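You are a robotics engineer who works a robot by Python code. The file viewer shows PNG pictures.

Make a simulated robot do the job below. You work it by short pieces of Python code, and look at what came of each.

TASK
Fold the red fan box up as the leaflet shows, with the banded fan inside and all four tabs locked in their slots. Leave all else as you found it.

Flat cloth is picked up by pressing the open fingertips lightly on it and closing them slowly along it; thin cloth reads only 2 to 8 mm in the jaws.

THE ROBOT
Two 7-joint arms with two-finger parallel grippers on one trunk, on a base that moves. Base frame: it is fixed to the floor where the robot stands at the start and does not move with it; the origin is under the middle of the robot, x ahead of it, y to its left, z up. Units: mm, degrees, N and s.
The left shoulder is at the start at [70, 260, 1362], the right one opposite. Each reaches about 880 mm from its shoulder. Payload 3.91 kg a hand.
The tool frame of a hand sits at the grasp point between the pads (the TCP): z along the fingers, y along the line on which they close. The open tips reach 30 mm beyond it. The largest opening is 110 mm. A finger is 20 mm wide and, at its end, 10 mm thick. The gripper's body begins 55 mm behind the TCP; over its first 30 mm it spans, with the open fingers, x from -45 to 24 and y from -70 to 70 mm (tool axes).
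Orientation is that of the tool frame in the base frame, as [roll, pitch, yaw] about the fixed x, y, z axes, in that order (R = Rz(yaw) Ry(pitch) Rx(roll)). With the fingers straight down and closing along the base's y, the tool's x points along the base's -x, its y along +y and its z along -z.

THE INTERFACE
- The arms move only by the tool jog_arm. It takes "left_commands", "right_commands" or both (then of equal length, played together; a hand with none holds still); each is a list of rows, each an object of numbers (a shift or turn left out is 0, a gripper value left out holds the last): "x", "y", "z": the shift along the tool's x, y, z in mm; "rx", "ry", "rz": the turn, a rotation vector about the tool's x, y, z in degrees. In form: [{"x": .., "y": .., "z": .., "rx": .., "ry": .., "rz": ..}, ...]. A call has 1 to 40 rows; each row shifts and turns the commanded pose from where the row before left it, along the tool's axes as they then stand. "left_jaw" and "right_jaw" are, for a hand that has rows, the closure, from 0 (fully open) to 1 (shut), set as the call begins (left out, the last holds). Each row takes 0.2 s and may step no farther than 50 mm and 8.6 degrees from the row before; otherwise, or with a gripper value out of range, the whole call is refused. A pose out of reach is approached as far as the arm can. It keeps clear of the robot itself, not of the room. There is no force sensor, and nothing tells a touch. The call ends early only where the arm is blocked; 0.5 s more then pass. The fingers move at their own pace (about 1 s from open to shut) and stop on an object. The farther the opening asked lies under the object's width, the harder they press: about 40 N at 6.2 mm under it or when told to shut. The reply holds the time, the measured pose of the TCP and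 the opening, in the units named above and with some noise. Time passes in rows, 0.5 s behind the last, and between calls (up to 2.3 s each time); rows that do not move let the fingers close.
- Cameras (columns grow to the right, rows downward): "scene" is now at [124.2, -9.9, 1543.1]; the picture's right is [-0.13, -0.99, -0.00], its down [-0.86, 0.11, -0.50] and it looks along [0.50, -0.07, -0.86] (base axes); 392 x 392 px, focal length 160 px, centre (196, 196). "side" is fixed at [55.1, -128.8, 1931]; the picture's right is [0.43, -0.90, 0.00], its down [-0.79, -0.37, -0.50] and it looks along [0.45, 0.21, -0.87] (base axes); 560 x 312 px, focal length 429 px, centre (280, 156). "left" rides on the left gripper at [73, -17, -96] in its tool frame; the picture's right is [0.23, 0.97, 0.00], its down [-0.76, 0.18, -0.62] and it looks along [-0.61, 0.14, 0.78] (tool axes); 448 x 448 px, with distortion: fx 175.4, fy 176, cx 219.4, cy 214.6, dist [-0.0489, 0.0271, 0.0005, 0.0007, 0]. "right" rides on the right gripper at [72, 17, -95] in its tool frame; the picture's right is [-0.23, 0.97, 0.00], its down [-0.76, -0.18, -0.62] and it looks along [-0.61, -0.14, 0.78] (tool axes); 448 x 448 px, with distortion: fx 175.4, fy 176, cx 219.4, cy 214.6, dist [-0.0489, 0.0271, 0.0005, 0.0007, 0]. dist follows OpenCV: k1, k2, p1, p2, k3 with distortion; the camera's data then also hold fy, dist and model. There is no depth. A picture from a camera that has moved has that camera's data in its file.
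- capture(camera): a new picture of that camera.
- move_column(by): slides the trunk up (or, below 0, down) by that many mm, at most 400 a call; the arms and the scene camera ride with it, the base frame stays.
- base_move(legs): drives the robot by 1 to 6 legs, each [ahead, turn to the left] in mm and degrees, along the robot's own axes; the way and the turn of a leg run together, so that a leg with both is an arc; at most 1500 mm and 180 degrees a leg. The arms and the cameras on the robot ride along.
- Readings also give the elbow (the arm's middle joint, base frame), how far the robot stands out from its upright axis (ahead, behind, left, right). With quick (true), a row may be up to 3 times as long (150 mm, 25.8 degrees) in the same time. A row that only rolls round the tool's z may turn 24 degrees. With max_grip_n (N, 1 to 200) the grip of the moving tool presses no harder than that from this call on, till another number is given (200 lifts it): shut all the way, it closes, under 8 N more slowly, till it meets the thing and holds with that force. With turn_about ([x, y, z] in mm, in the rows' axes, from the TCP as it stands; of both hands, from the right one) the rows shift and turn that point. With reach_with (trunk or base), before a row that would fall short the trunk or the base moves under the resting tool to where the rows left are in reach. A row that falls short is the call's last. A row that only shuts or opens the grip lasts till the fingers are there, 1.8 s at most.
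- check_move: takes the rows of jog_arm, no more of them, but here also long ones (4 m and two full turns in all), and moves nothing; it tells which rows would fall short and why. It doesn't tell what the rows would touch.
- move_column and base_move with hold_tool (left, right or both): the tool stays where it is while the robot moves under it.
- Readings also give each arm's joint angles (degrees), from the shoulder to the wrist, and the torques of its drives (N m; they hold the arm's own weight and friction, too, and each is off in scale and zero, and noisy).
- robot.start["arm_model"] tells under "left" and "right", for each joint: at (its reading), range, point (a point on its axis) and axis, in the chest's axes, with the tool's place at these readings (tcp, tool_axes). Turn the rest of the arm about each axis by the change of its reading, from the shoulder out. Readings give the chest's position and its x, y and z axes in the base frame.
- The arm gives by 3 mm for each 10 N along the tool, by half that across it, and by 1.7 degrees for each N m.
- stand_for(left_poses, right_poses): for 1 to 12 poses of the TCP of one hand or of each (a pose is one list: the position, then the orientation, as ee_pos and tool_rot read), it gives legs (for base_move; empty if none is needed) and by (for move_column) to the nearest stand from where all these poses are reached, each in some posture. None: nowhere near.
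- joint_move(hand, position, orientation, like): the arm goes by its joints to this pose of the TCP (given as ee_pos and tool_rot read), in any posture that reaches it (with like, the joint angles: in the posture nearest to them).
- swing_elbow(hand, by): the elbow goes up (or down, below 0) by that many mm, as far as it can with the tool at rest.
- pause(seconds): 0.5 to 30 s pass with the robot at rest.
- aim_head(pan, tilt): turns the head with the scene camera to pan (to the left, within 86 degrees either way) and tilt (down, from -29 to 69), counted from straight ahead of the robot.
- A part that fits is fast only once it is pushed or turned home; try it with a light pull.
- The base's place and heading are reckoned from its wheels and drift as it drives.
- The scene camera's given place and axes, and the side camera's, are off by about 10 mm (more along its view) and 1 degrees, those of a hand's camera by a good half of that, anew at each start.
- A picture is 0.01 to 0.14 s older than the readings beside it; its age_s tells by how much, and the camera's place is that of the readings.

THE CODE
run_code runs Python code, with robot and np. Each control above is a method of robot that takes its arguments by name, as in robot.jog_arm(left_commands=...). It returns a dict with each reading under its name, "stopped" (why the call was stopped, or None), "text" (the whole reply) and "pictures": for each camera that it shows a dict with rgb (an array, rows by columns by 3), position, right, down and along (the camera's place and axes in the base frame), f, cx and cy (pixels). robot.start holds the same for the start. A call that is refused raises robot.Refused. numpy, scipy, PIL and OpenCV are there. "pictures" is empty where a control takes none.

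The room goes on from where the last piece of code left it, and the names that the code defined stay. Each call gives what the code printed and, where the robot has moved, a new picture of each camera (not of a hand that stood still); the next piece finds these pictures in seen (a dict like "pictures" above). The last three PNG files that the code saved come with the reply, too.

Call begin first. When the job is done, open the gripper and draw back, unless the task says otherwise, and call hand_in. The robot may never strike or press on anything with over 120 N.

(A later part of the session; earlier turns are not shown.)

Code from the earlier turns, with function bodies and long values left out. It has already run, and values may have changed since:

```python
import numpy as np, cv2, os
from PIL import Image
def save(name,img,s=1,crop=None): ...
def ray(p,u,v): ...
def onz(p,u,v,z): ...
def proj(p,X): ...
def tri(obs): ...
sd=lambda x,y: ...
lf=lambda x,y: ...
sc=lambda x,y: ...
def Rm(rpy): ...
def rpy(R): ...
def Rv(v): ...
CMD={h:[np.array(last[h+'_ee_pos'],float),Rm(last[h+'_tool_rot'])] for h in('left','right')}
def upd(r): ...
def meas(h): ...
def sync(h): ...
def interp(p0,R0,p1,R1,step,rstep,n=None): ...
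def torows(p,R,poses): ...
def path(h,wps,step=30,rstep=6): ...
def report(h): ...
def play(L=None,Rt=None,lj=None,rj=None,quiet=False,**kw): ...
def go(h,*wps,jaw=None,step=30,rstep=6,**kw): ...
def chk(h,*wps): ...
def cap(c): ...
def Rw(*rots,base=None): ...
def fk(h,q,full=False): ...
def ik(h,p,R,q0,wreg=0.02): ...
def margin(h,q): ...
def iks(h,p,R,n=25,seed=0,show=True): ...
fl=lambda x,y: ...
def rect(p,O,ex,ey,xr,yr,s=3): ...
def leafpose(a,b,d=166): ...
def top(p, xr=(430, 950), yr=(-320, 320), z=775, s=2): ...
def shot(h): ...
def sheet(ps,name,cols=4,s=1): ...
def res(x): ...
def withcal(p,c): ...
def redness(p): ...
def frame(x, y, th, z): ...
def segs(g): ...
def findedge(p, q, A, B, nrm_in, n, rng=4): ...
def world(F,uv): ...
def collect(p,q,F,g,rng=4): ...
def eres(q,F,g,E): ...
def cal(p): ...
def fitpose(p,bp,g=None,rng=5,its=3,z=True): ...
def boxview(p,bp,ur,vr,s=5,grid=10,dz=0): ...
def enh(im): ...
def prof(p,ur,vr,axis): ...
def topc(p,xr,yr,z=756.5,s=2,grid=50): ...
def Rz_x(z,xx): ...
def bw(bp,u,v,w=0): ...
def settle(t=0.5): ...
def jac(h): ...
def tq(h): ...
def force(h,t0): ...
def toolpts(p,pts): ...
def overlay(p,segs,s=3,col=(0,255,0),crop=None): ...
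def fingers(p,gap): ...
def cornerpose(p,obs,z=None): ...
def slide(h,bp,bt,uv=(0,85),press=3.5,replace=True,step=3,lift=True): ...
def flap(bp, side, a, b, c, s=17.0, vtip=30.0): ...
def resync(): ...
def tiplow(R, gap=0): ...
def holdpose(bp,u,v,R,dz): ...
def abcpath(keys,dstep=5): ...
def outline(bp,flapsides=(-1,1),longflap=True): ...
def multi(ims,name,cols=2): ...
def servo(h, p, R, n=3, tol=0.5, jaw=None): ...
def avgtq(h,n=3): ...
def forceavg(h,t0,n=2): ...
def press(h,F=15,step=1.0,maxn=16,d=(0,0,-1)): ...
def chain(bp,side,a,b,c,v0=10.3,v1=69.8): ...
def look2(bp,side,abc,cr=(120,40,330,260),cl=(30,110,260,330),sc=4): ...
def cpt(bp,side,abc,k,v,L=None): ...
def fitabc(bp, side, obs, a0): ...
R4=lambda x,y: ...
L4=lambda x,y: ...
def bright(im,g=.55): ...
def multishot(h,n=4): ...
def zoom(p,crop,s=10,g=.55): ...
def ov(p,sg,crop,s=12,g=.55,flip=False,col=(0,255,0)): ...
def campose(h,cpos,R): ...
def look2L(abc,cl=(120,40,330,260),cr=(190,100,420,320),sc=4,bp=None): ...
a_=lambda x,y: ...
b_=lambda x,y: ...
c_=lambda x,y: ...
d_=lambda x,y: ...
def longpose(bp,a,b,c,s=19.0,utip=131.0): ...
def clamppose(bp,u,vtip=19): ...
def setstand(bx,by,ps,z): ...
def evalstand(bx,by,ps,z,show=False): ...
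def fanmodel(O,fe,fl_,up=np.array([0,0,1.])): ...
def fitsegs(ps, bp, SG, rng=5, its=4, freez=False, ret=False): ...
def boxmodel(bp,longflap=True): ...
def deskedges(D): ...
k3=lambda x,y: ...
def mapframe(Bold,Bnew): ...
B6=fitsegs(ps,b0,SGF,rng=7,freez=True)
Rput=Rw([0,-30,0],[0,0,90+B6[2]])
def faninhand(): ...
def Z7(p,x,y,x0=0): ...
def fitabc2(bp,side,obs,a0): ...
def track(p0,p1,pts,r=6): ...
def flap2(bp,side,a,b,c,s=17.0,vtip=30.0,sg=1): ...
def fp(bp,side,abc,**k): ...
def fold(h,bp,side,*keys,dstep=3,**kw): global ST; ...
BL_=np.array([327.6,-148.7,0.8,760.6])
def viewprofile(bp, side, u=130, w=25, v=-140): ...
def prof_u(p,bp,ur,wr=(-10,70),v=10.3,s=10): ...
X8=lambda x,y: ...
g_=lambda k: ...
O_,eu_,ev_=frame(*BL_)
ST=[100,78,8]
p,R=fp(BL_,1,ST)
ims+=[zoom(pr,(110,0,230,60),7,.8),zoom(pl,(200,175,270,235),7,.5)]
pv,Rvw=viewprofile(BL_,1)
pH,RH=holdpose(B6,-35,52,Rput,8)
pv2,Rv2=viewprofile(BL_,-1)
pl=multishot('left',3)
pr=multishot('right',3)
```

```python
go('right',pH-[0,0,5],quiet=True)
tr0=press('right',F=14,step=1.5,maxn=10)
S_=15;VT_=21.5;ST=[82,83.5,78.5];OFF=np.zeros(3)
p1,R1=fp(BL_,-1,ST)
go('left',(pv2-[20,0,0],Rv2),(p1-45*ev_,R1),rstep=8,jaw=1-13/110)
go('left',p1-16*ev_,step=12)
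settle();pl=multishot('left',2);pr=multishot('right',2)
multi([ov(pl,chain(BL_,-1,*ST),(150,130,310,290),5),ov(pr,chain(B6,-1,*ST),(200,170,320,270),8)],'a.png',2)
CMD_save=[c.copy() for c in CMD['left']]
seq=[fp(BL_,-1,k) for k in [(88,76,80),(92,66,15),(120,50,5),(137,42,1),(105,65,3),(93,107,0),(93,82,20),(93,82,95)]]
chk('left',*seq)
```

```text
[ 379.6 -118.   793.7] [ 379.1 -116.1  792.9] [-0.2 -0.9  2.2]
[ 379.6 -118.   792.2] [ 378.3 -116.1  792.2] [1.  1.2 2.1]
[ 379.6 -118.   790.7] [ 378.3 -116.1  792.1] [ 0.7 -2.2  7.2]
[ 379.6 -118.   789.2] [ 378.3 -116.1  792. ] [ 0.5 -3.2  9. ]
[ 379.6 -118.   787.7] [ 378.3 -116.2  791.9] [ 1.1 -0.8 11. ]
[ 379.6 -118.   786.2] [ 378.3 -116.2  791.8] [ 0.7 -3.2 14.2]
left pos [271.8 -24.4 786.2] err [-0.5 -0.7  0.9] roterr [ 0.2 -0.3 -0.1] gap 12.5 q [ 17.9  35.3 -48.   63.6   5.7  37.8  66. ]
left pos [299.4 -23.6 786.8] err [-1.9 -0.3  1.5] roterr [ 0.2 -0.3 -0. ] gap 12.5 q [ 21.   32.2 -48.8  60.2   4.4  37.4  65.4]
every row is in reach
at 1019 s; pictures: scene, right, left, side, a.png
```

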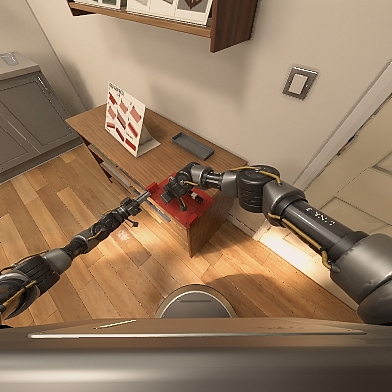

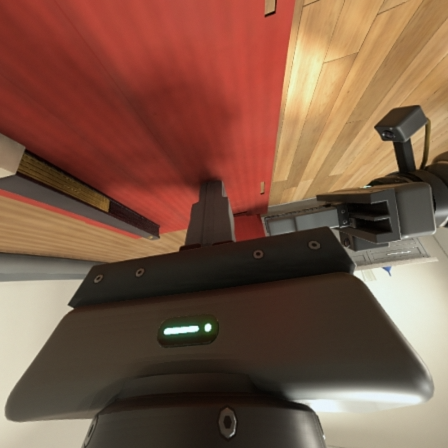

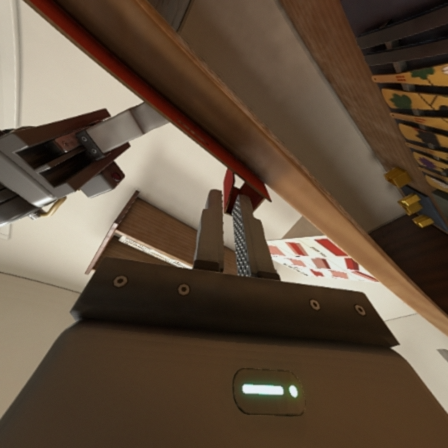

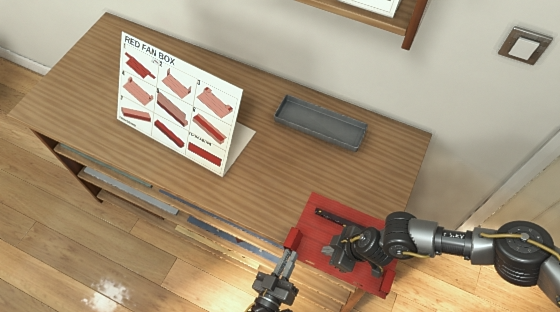

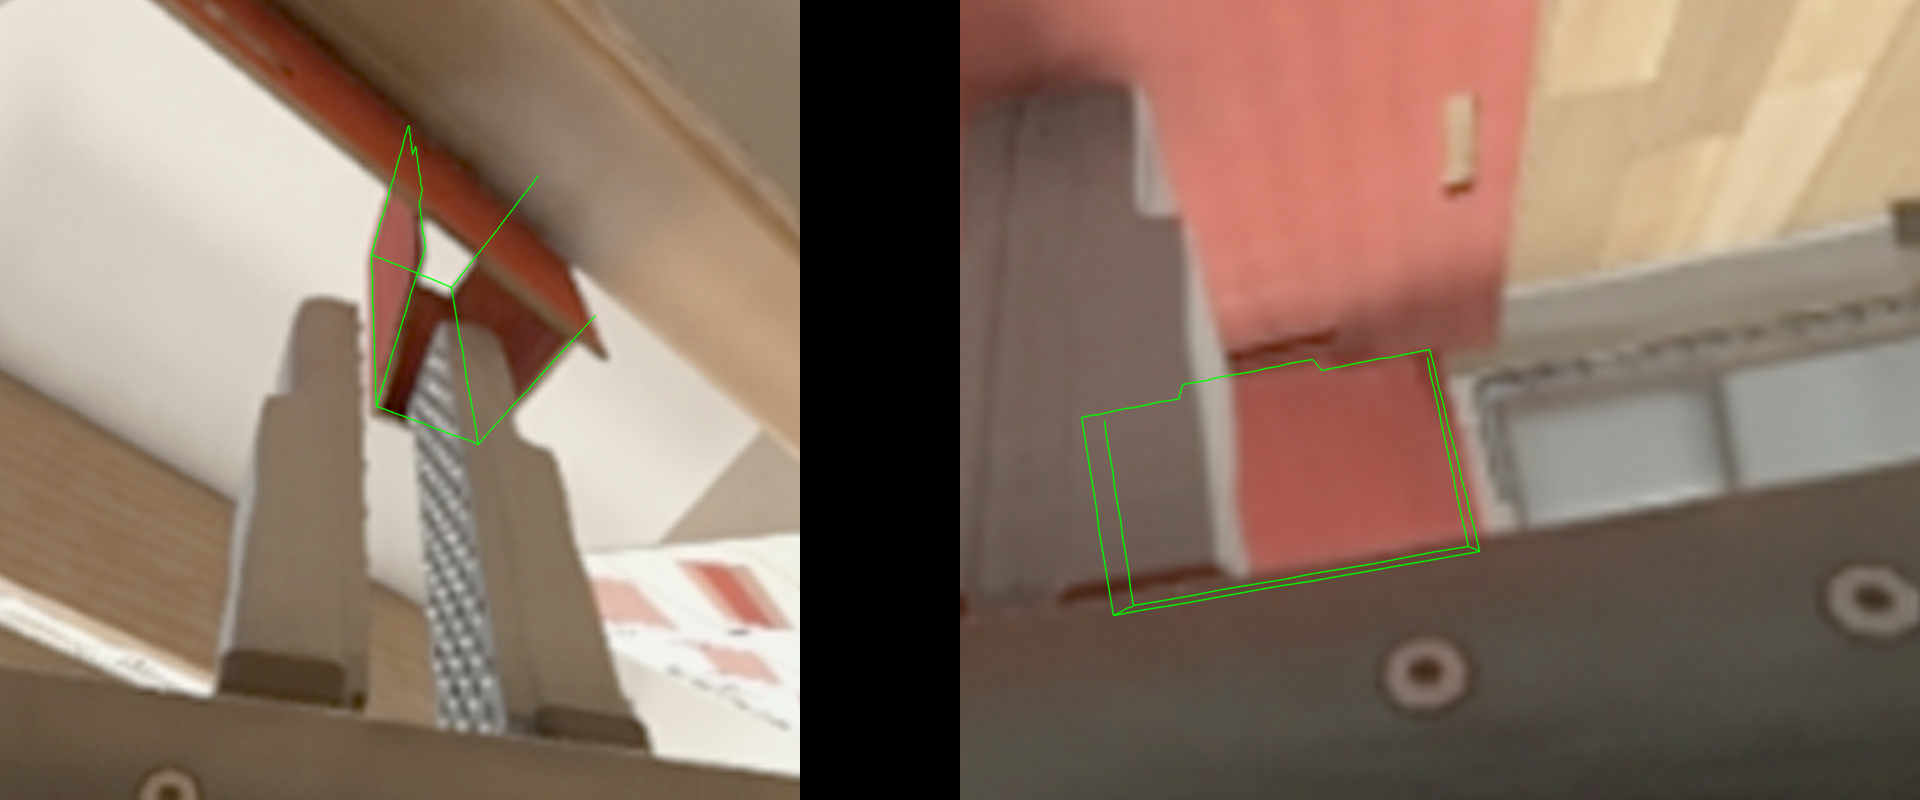

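```python
OFF=np.array([0.5,0,-0.7]);p1,R1=fp(BL_,-1,ST)
go('left',p1,step=8)
go('left',p1,jaw=1,max_grip_n=25);settle(1.0);report('left')
t0=avgtq('left',2)
fold('left',BL_,-1,(86,78,70))
fold('left',BL_,-1,(92,66,15))
pl=multishot('left',2);pr=multishot('right',2)
multi([ov(pl,chain(BL_,-1,*ST),(150,130,310,290),5),ov(pr,chain(B6,-1,*ST)+outline(B6,(),True),(200,170,320,270),8)],'a.png',2)
```

```text
left pos [318.5 -24.  785.7] err [ 0.7 -0.9  1.1] roterr [ 0.2 -0.3 -0.1] gap 12.5 q [ 23.   30.2 -49.3  57.5   3.7  37.4  64.9]
left pos [318.3 -22.6 787. ] err [0.5 0.5 2.4] roterr [ 0.  -0.  -0.1] gap 0.6 q [ 22.9  30.4 -49.2  58.1   3.6  36.8  65.1]
left pos [318.4 -22.6 787. ] err [0.6 0.5 2.4] roterr [ 0.1  0.  -0.1] gap 0.7 q [ 22.9  30.4 -49.2  58.2   3.6  36.7  65. ]
[86, 78, 70] dev [1.1 1.1 0.7] [0.4 0.1 0.2] gap 0.7 q [ 21.5  30.2 -46.1  60.1   0.6  35.4  72.2]
[92, 66, 15] dev [ 0.6 -0.2  1.2] [ 0.5 -0.1  0. ] gap 0.7 q [ 16.3  27.6 -30.1  65.7 -15.5  30.4 121.2]
at 1030 s; pictures: scene, left, side, a.png
```

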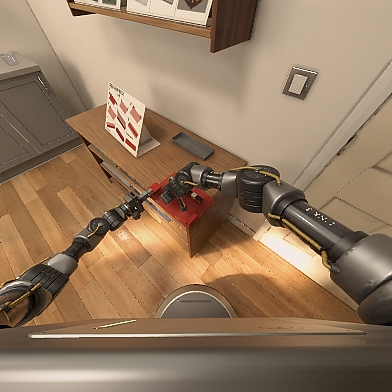

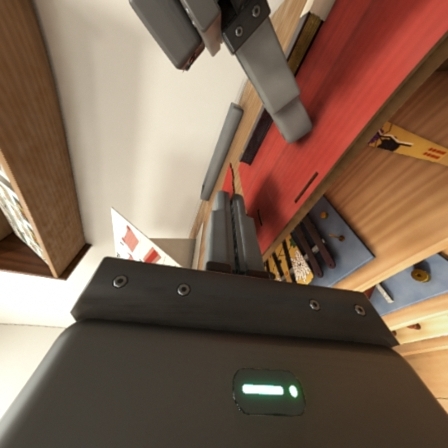

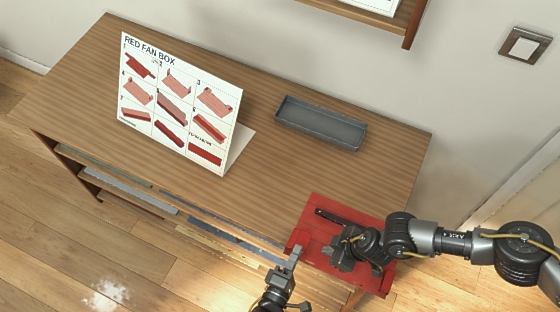

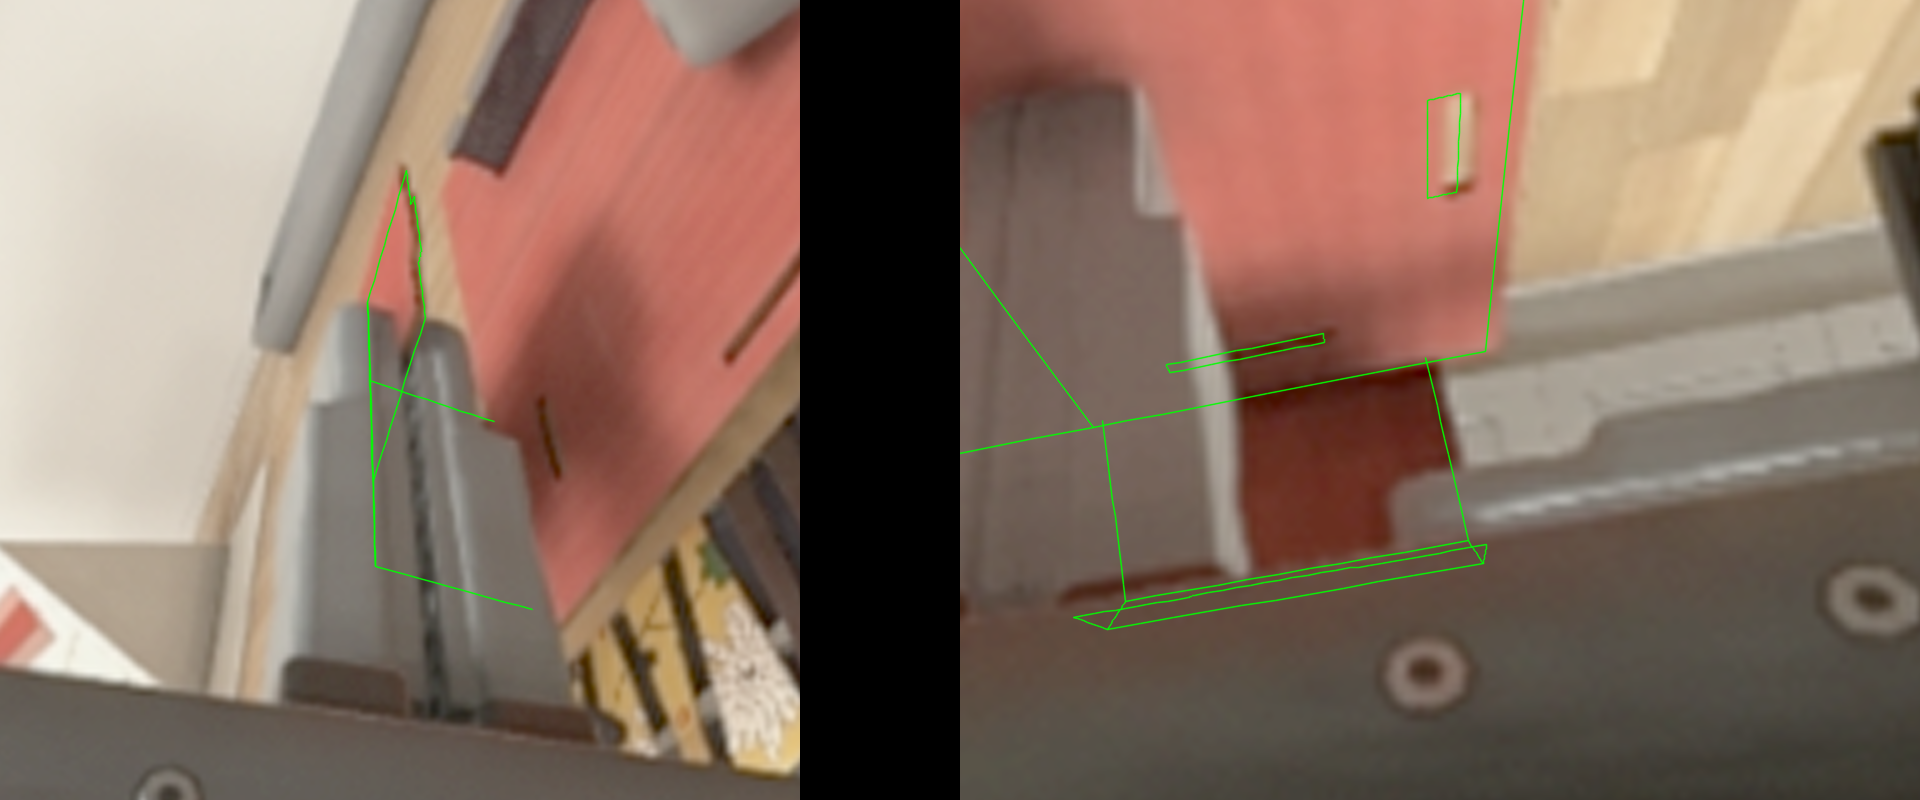

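```python
fold('left',BL_,-1,(120,50,5))
fold('left',BL_,-1,(137,42,1));settle(1)
pl=shot('left');pr=shot('right')
ims=[ov(pl,chain(BL_,-1,*ST),(150,130,310,290),5),ov(pr,chain(B6,-1,*ST),(200,170,320,270),8)]
fold('left',BL_,-1,(105,65,3))
fold('left',BL_,-1,(93,107,0));settle(1)
pl=shot('left');pr=shot('right')
ims+=[ov(pl,chain(BL_,-1,*ST),(150,130,310,290),5),ov(pr,chain(B6,-1,*ST),(200,170,320,270),8)]
multi(ims,'a.png',2)
fold('left',BL_,-1,(100,78,10))
go('left',CMD['left'][0],jaw=1-20/110);settle(1)
p0,R0=CMD['left']
go('left',p0-45*ev_,step=12)
go('left',(pv2-[20,0,0],Rv2),(pv2,Rv2),rstep=8);settle(1)
pl=multishot('left',3)
Image.fromarray(prof_u(pl,BL_,(-170,-80))).save('b.png')
```

```text
[120, 50, 5] dev [0.4 1.  1.3] [ 0.2 -0.2  0.1] gap 0.7 q [ 14.9  26.5 -30.7  66.1 -14.2  30.5 118.4]
[137, 42, 1] dev [1.9 1.8 2.6] [0.4 0.  0.2] gap 0.7 q [ 14.7  26.1 -32.4  65.1 -12.4  31.2 113.3]
[105, 65, 3] dev [0.7 0.8 1. ] [0.3 0.  0.2] gap 0.7 q [ 15.4  26.8 -29.5  65.9 -15.8  30.2 120.1]
[93, 107, 0] dev [1.6 0.8 2.1] [0.2 0.  0.1] gap 0.7 q [ 18.8  27.5 -37.5  59.7  -8.6  35.2  98. ]
[100, 78, 10] dev [ 0.5 -0.5  2.7] [ 0.1 -0.1  0.3] gap 0.7 q [ 17.1  28.4 -36.2  64.7  -8.9  32.  110.2]
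left pos [318.6 -43.6 794.2] err [ 0.5 -0.9  3.1] roterr [ 0.2 -0.1  0.3] gap 19.6 q [ 17.2  28.3 -36.2  64.6  -8.9  32.1 110.1]
left pos [274.6 -43.  793.9] err [1.5 0.3 2.8] roterr [ 0.2 -0.1  0.3] gap 19.6 q [ 11.8  32.5 -33.7  69.7  -8.6  33.2 110.9]
left pos [281.8  -2.  862.3] err [0.2 0.3 3.7] roterr [ 0.3 -0.4 -0. ] gap 19.6 q [ 21.9  43.7 -51.8  77.5   8.6  27.4  47.8]
at 1054 s; pictures: scene, left, side, a.png, b.png
```

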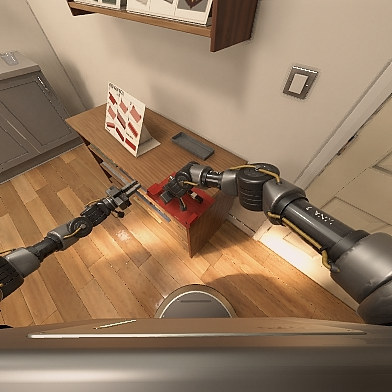

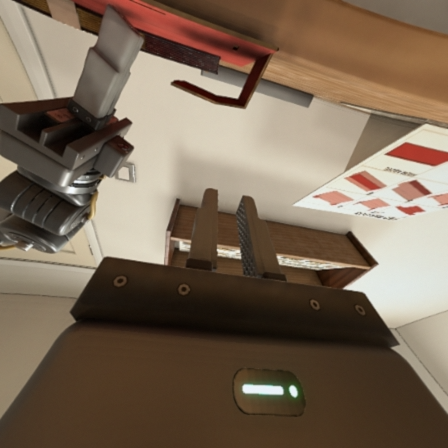

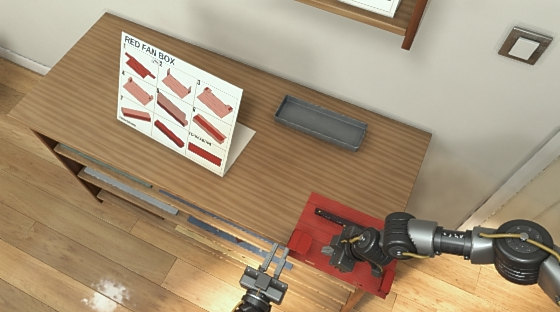

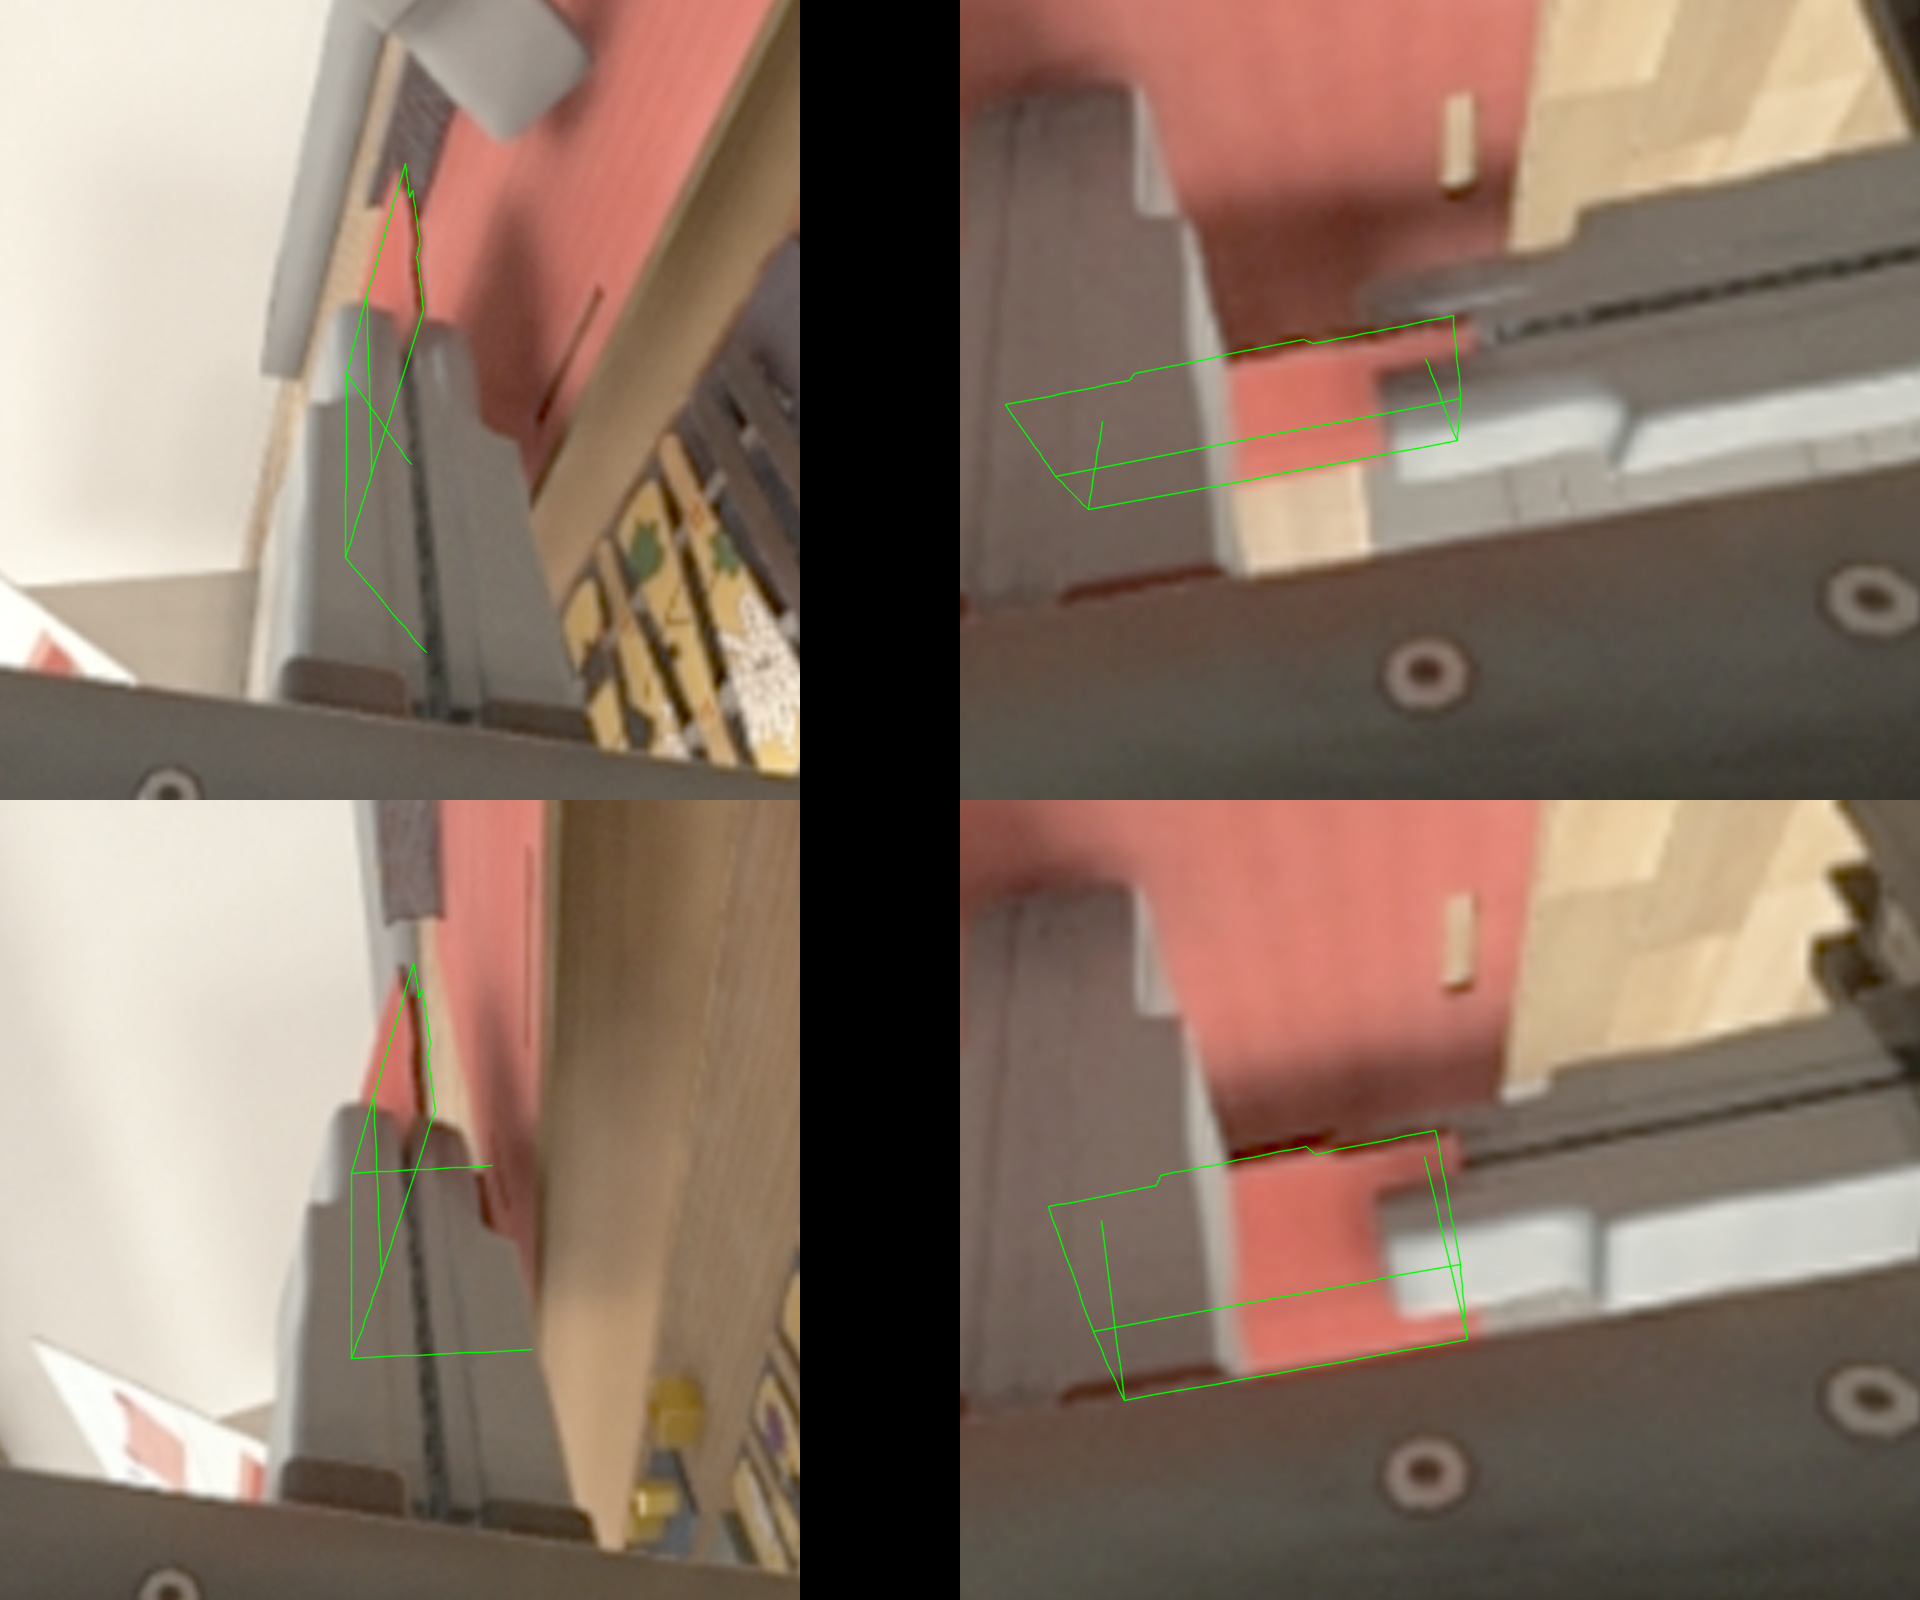

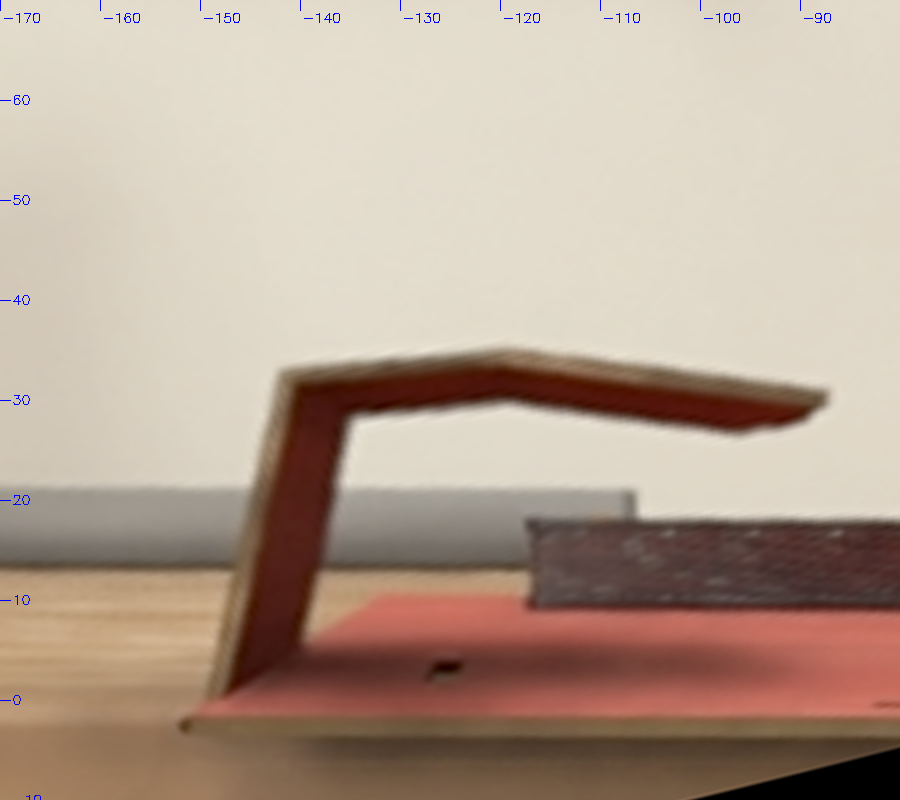

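```python
S_=15.5;VT_=22;ST=[102.7,72,12.5];OFF=np.array([0,0,-1.8])
p1,R1=fp(BL_,-1,ST)
go('left',(pv2-[20,0,0],Rv2),(p1-45*ev_,R1),rstep=8,jaw=1-16/110)
go('left',p1-20*ev_,step=12)
go('left',p1,step=8)
go('left',p1,jaw=1,max_grip_n=25);settle(1.0);report('left')
fold('left',BL_,-1,(95,90,3),(93,110,0));settle(1)
fold('left',BL_,-1,(94,82,20))
fold('left',BL_,-1,(93,81,60))
fold('left',BL_,-1,(92,81,93))
pl=multishot('left',2);pr=multishot('right',3)
multi([zoom(pr,(220,185,280,245),14,.7),ov(pr,chain(B6,-1,*ST)+outline(B6,(),False),(220,185,280,245),14)],'a.png',2)
```

```text
left pos [274.2 -45.5 793.8] err [ 1.  -0.2  2.8] roterr [ 0.2 -0.3  0.3] gap 15.8 q [ 11.2  32.  -32.4  70.   -9.8  33.1 110.6]
left pos [298.4 -45.1 791.7] err [ 0.3 -0.1  0.7] roterr [ 0.4 -0.2  0.2] gap 15.8 q [ 14.   29.7 -33.5  67.3 -10.3  32.3 109.7]
left pos [318.9 -44.4 793.2] err [0.8 0.3 2.2] roterr [ 0.4 -0.3  0.2] gap 15.8 q [ 16.5  27.7 -34.2  64.7 -10.8  32.  109.1]
left pos [319.3 -44.6 793.1] err [1.2 0.1 2.1] roterr [ 0.2 -0.1  0.2] gap 0.8 q [ 16.5  27.8 -34.2  64.9 -10.9  31.6 109.3]
left pos [319.3 -44.8 792.9] err [ 1.2 -0.1  1.9] roterr [ 0.2 -0.1  0.2] gap 0.8 q [ 16.5  27.8 -34.2  64.9 -10.9  31.6 109.3]
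[93, 110, 0] dev [ 0.5 -0.7  1.2] [ 0.2 -0.2  0.2] gap 0.8 q [ 19.1  27.7 -39.1  59.2  -6.9  35.8  96.2]
[94, 82, 20] dev [-0.8 -0.6 -0.7] [0.5 0.  0.1] gap 0.8 q [ 17.7  28.2 -36.3  63.2  -9.1  32.9 101.9]
[93, 81, 60] dev [ 0.1 -0.1  0.9] [-0.1  0.1  0.3] gap 0.8 q [ 21.5  30.  -48.3  59.7   3.5  35.5  73.8]
[92, 81, 93] dev [ 0.1 -0.5  1.9] [-0.1  0.   0.1] gap 0.8 q [ 24.7  30.8 -56.7  56.5  12.1  36.9  49.3]
at 1075 s; pictures: scene, left, side, a.png
```

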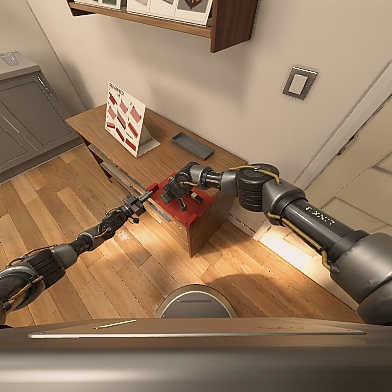

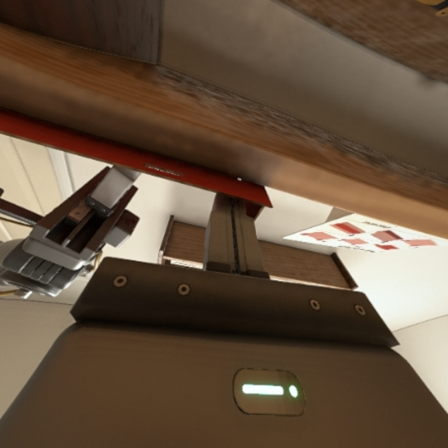

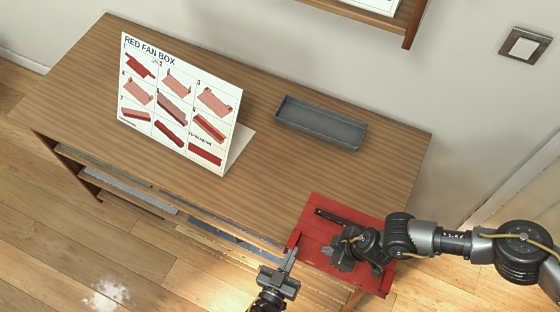

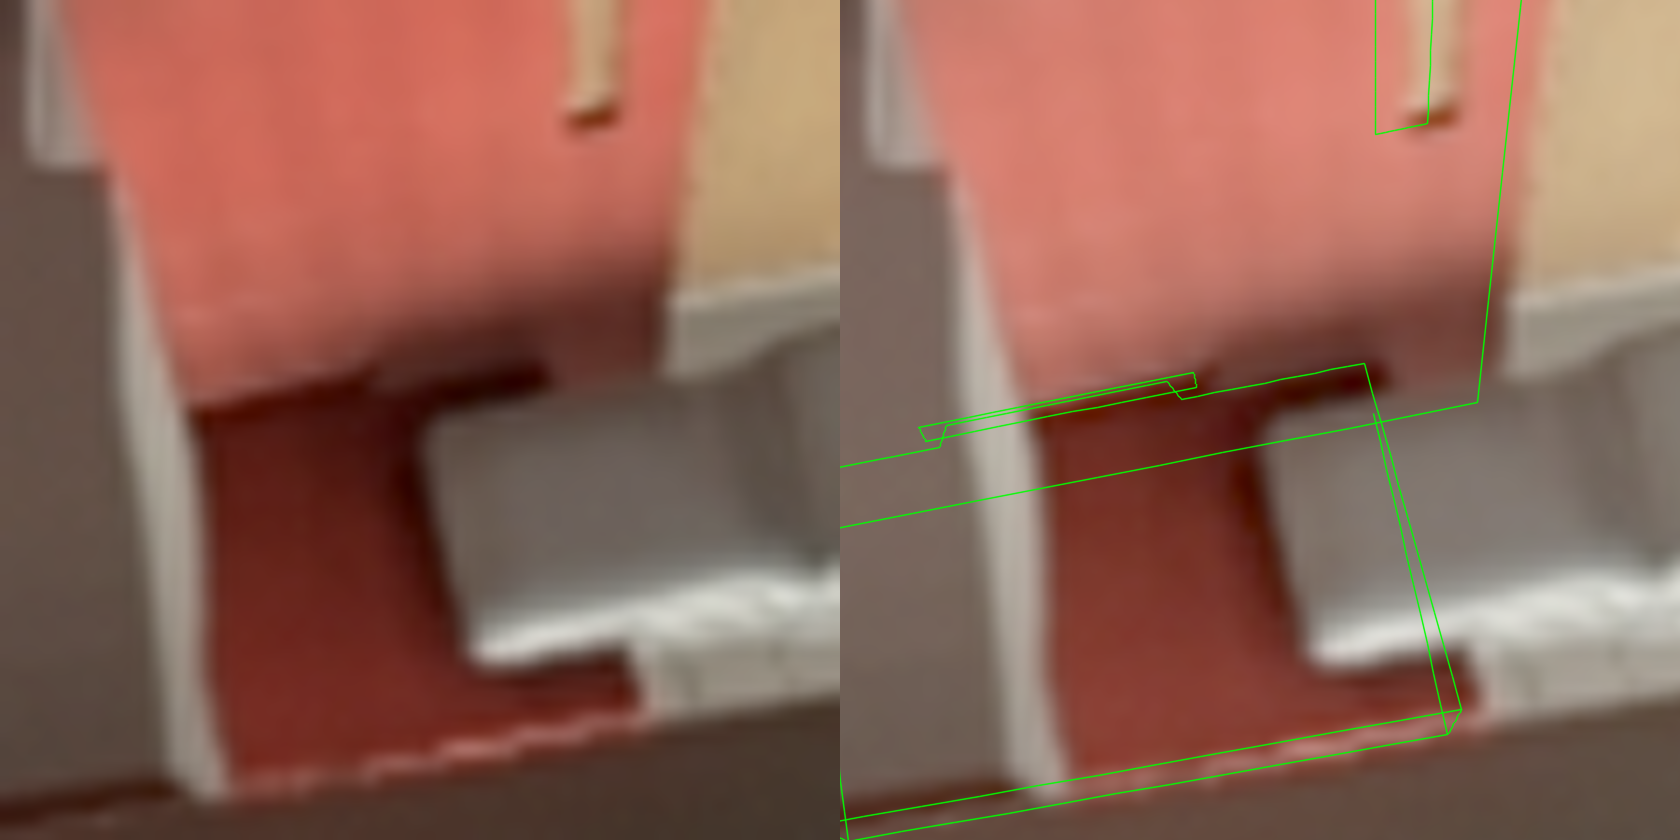

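```python
ims=[zoom(pr,(220,195,280,240),10,.7)]
t0=avgtq('left',2)
fold('left',BL_,-1,(91,89,90));print(forceavg('left',t0))
pr=multishot('right',3);ims+=[zoom(pr,(220,195,280,240),10,.7)]
for d in [(0,-1.5),(-2,-2),(2,-2),(5,-2)]:
    p,R=fp(BL_,-1,ST);go('left',p+d[0]*eu_+[0,0,d[1]],quiet=True);f=forceavg('left',t0);print(d,f,meas('left')[0]-p)
    pr=multishot('right',3);ims+=[zoom(pr,(220,195,280,240),10,.7)]
multi(ims,'a.png',3)
```

```text
[91, 89, 90] dev [ 0.9 -2.7  3.4] [-0.2  0.   0.1] gap 0.8 q [ 25.   30.6 -57.6  55.7  13.3  37.2  46.3]
[-1.  -1.6  2.3]
(0, -1.5) [-1.7 -1.7  6.2] [ 1.  -2.6  5.1]
(-2, -2) [-3.5 -5.5  7. ] [-0.1 -1.1  2.9]
(2, -2) [-1.   2.2  5.9] [-0.  -1.5  2.9]
(5, -2) [-0.6  2.6  5.8] [-0.9 -2.6  5.4]
at 1085 s; pictures: scene, left, side, a.png
```

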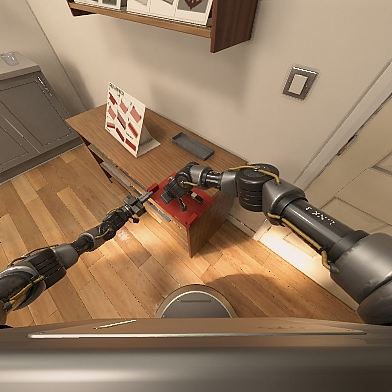

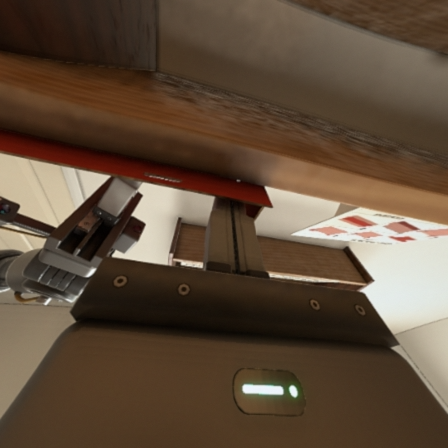

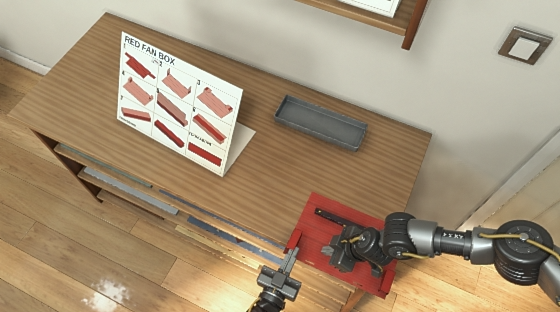

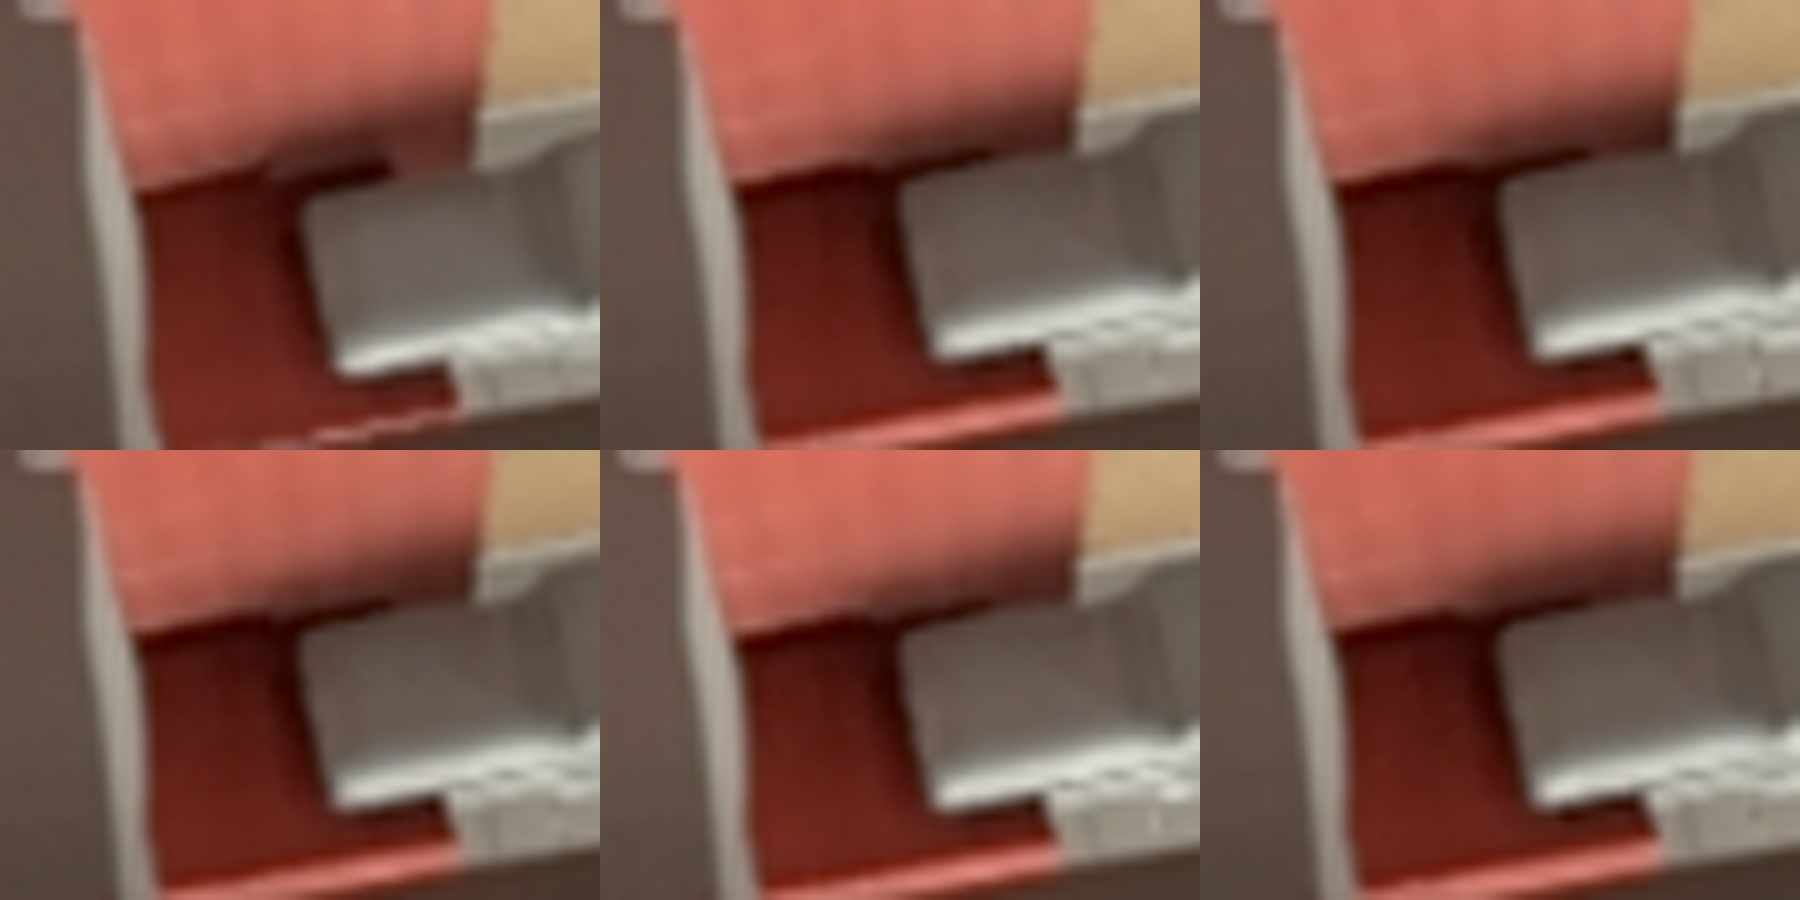

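```python
p,R=fp(BL_,-1,ST);go('left',p+1.5*eu_+[0,0,0.5],quiet=True)
go('left',CMD['left'][0],jaw=1-9/110);settle(1)
go('left',CMD['left'][0]-45*ev_,step=8);settle(1)
pr=multishot('right',3)
go('left',(pv2-[20,0,0],Rv2),(pv2,Rv2),rstep=8);settle(1)
pl=multishot('left',3)
multi([zoom(pr,(220,190,280,245),14,.7),prof_u(pl,BL_,(-170,-80))],'a.png',2)
```

```text
left pos [317.  -24.7 782. ] err [-0.9 -0.7  5.2] roterr [ 0.1 -0.1  0.1] gap 9.4 q [ 24.9  30.5 -57.6  55.7  13.3  37.4  45.9]
left pos [273.  -25.8 780.7] err [ 0.1 -1.2  3.9] roterr [ 0.1 -0.1  0.1] gap 9.4 q [ 20.3  35.6 -56.1  61.6  14.6  37.9  46.2]
left pos [280.3  -4.2 860. ] err [-1.3 -1.9  1.4] roterr [ 0.2 -0.2  0.1] gap 9.4 q [ 23.9  44.6 -57.2  77.2  13.4  27.   50.7]
at 1092 s; pictures: scene, left, side, a.png
```

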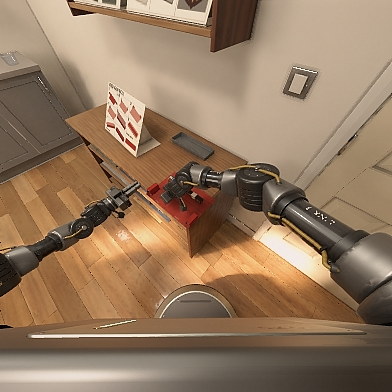

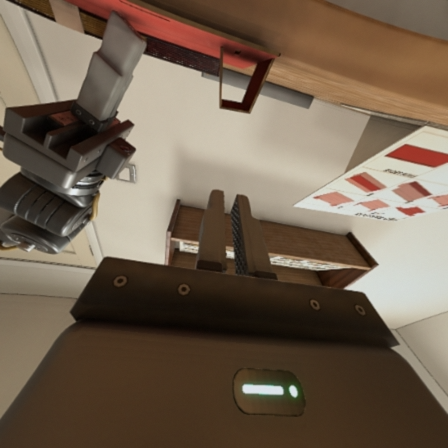

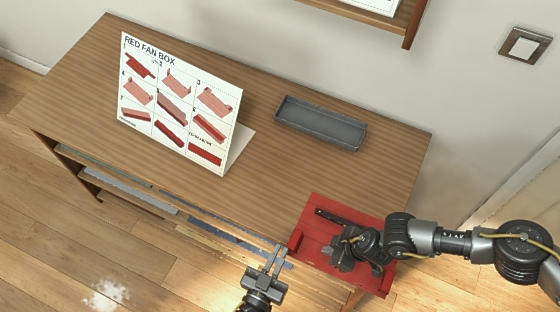

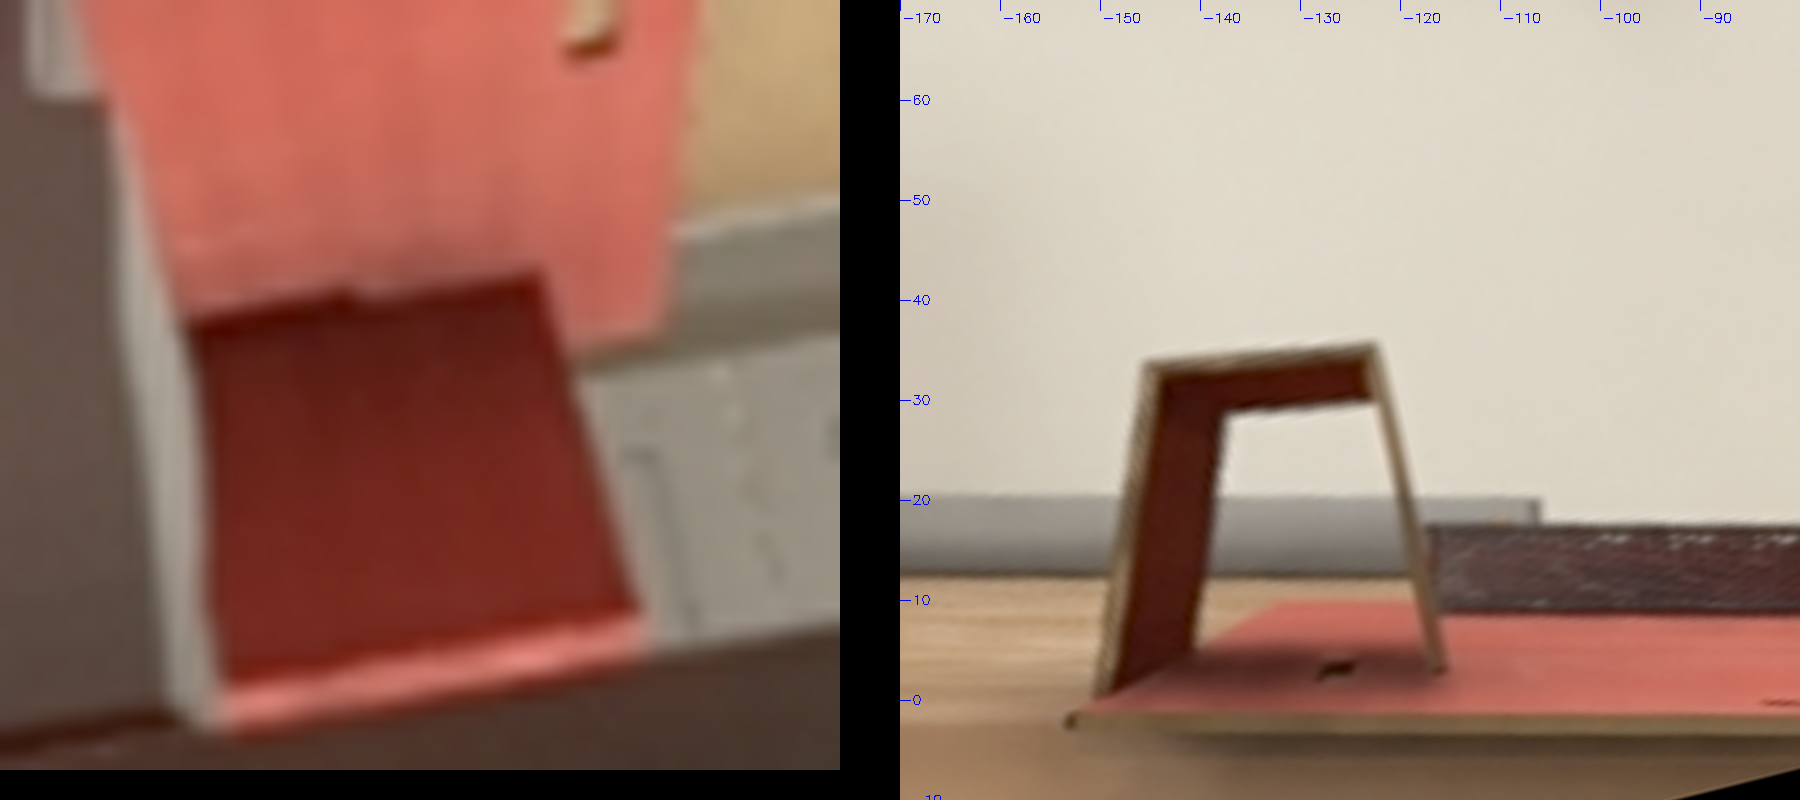

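```python
Rp=flap2(BL_,-1,90,90,90,sg=1)[1]
# roll so that the lower edge leads toward -u
for sgn in (1,-1):
    Rt_=Rv(ev_*10*sgn)@Rp
    lo=Rt_@np.array([10,0,0.]);
    if lo@eu_<0: break
Rpush=Rt_;print(Rpush@np.array([10,0,0.]),Rpush@np.array([0,10,0.]))
cs=[Rpush@np.array([10,s*10.,0]) for s in(-1,1)];c=min(cs,key=lambda k:k@eu_);print(c@eu_,c[2],[k[2] for k in cs])
def pushpose(u,w=7.5,vt=25): return bw(BL_,u,vt-30,w-1.5)-c
go('left',(pv2-[20,0,0],Rv2),(pushpose(-108)-40*ev_,Rpush),jaw=1,rstep=8)
go('left',pushpose(-108),step=10);settle(1)
pl=multishot('left',2);pr=multishot('right',2)
multi([zoom(pl,(170,150,290,270),7,.6),zoom(pr,(220,185,290,245),12,.7)],'a.png',2)
```

```text
[-0.   1.7 -9.8] [-0.1  9.8  1.7]
-11.584559306791382 -8.11159575345278 [np.float64(-11.584559306791382), np.float64(-8.11159575345278)]
left pos [280.5 -53.8 776.6] err [-0.8 -0.9  1.9] roterr [-0.  -0.3 -0.2] gap 0.1 q [ 19.7  35.5 -60.4  65.1  19.3  34.4  36.9]
left pos [321.8 -53.8 776.7] err [ 0.5 -1.4  2. ] roterr [ 0.5 -0.2 -0.2] gap 0.1 q [ 23.7  30.7 -60.8  60.   17.   33.8  36. ]
at 1096 s; pictures: scene, left, side, a.png
```

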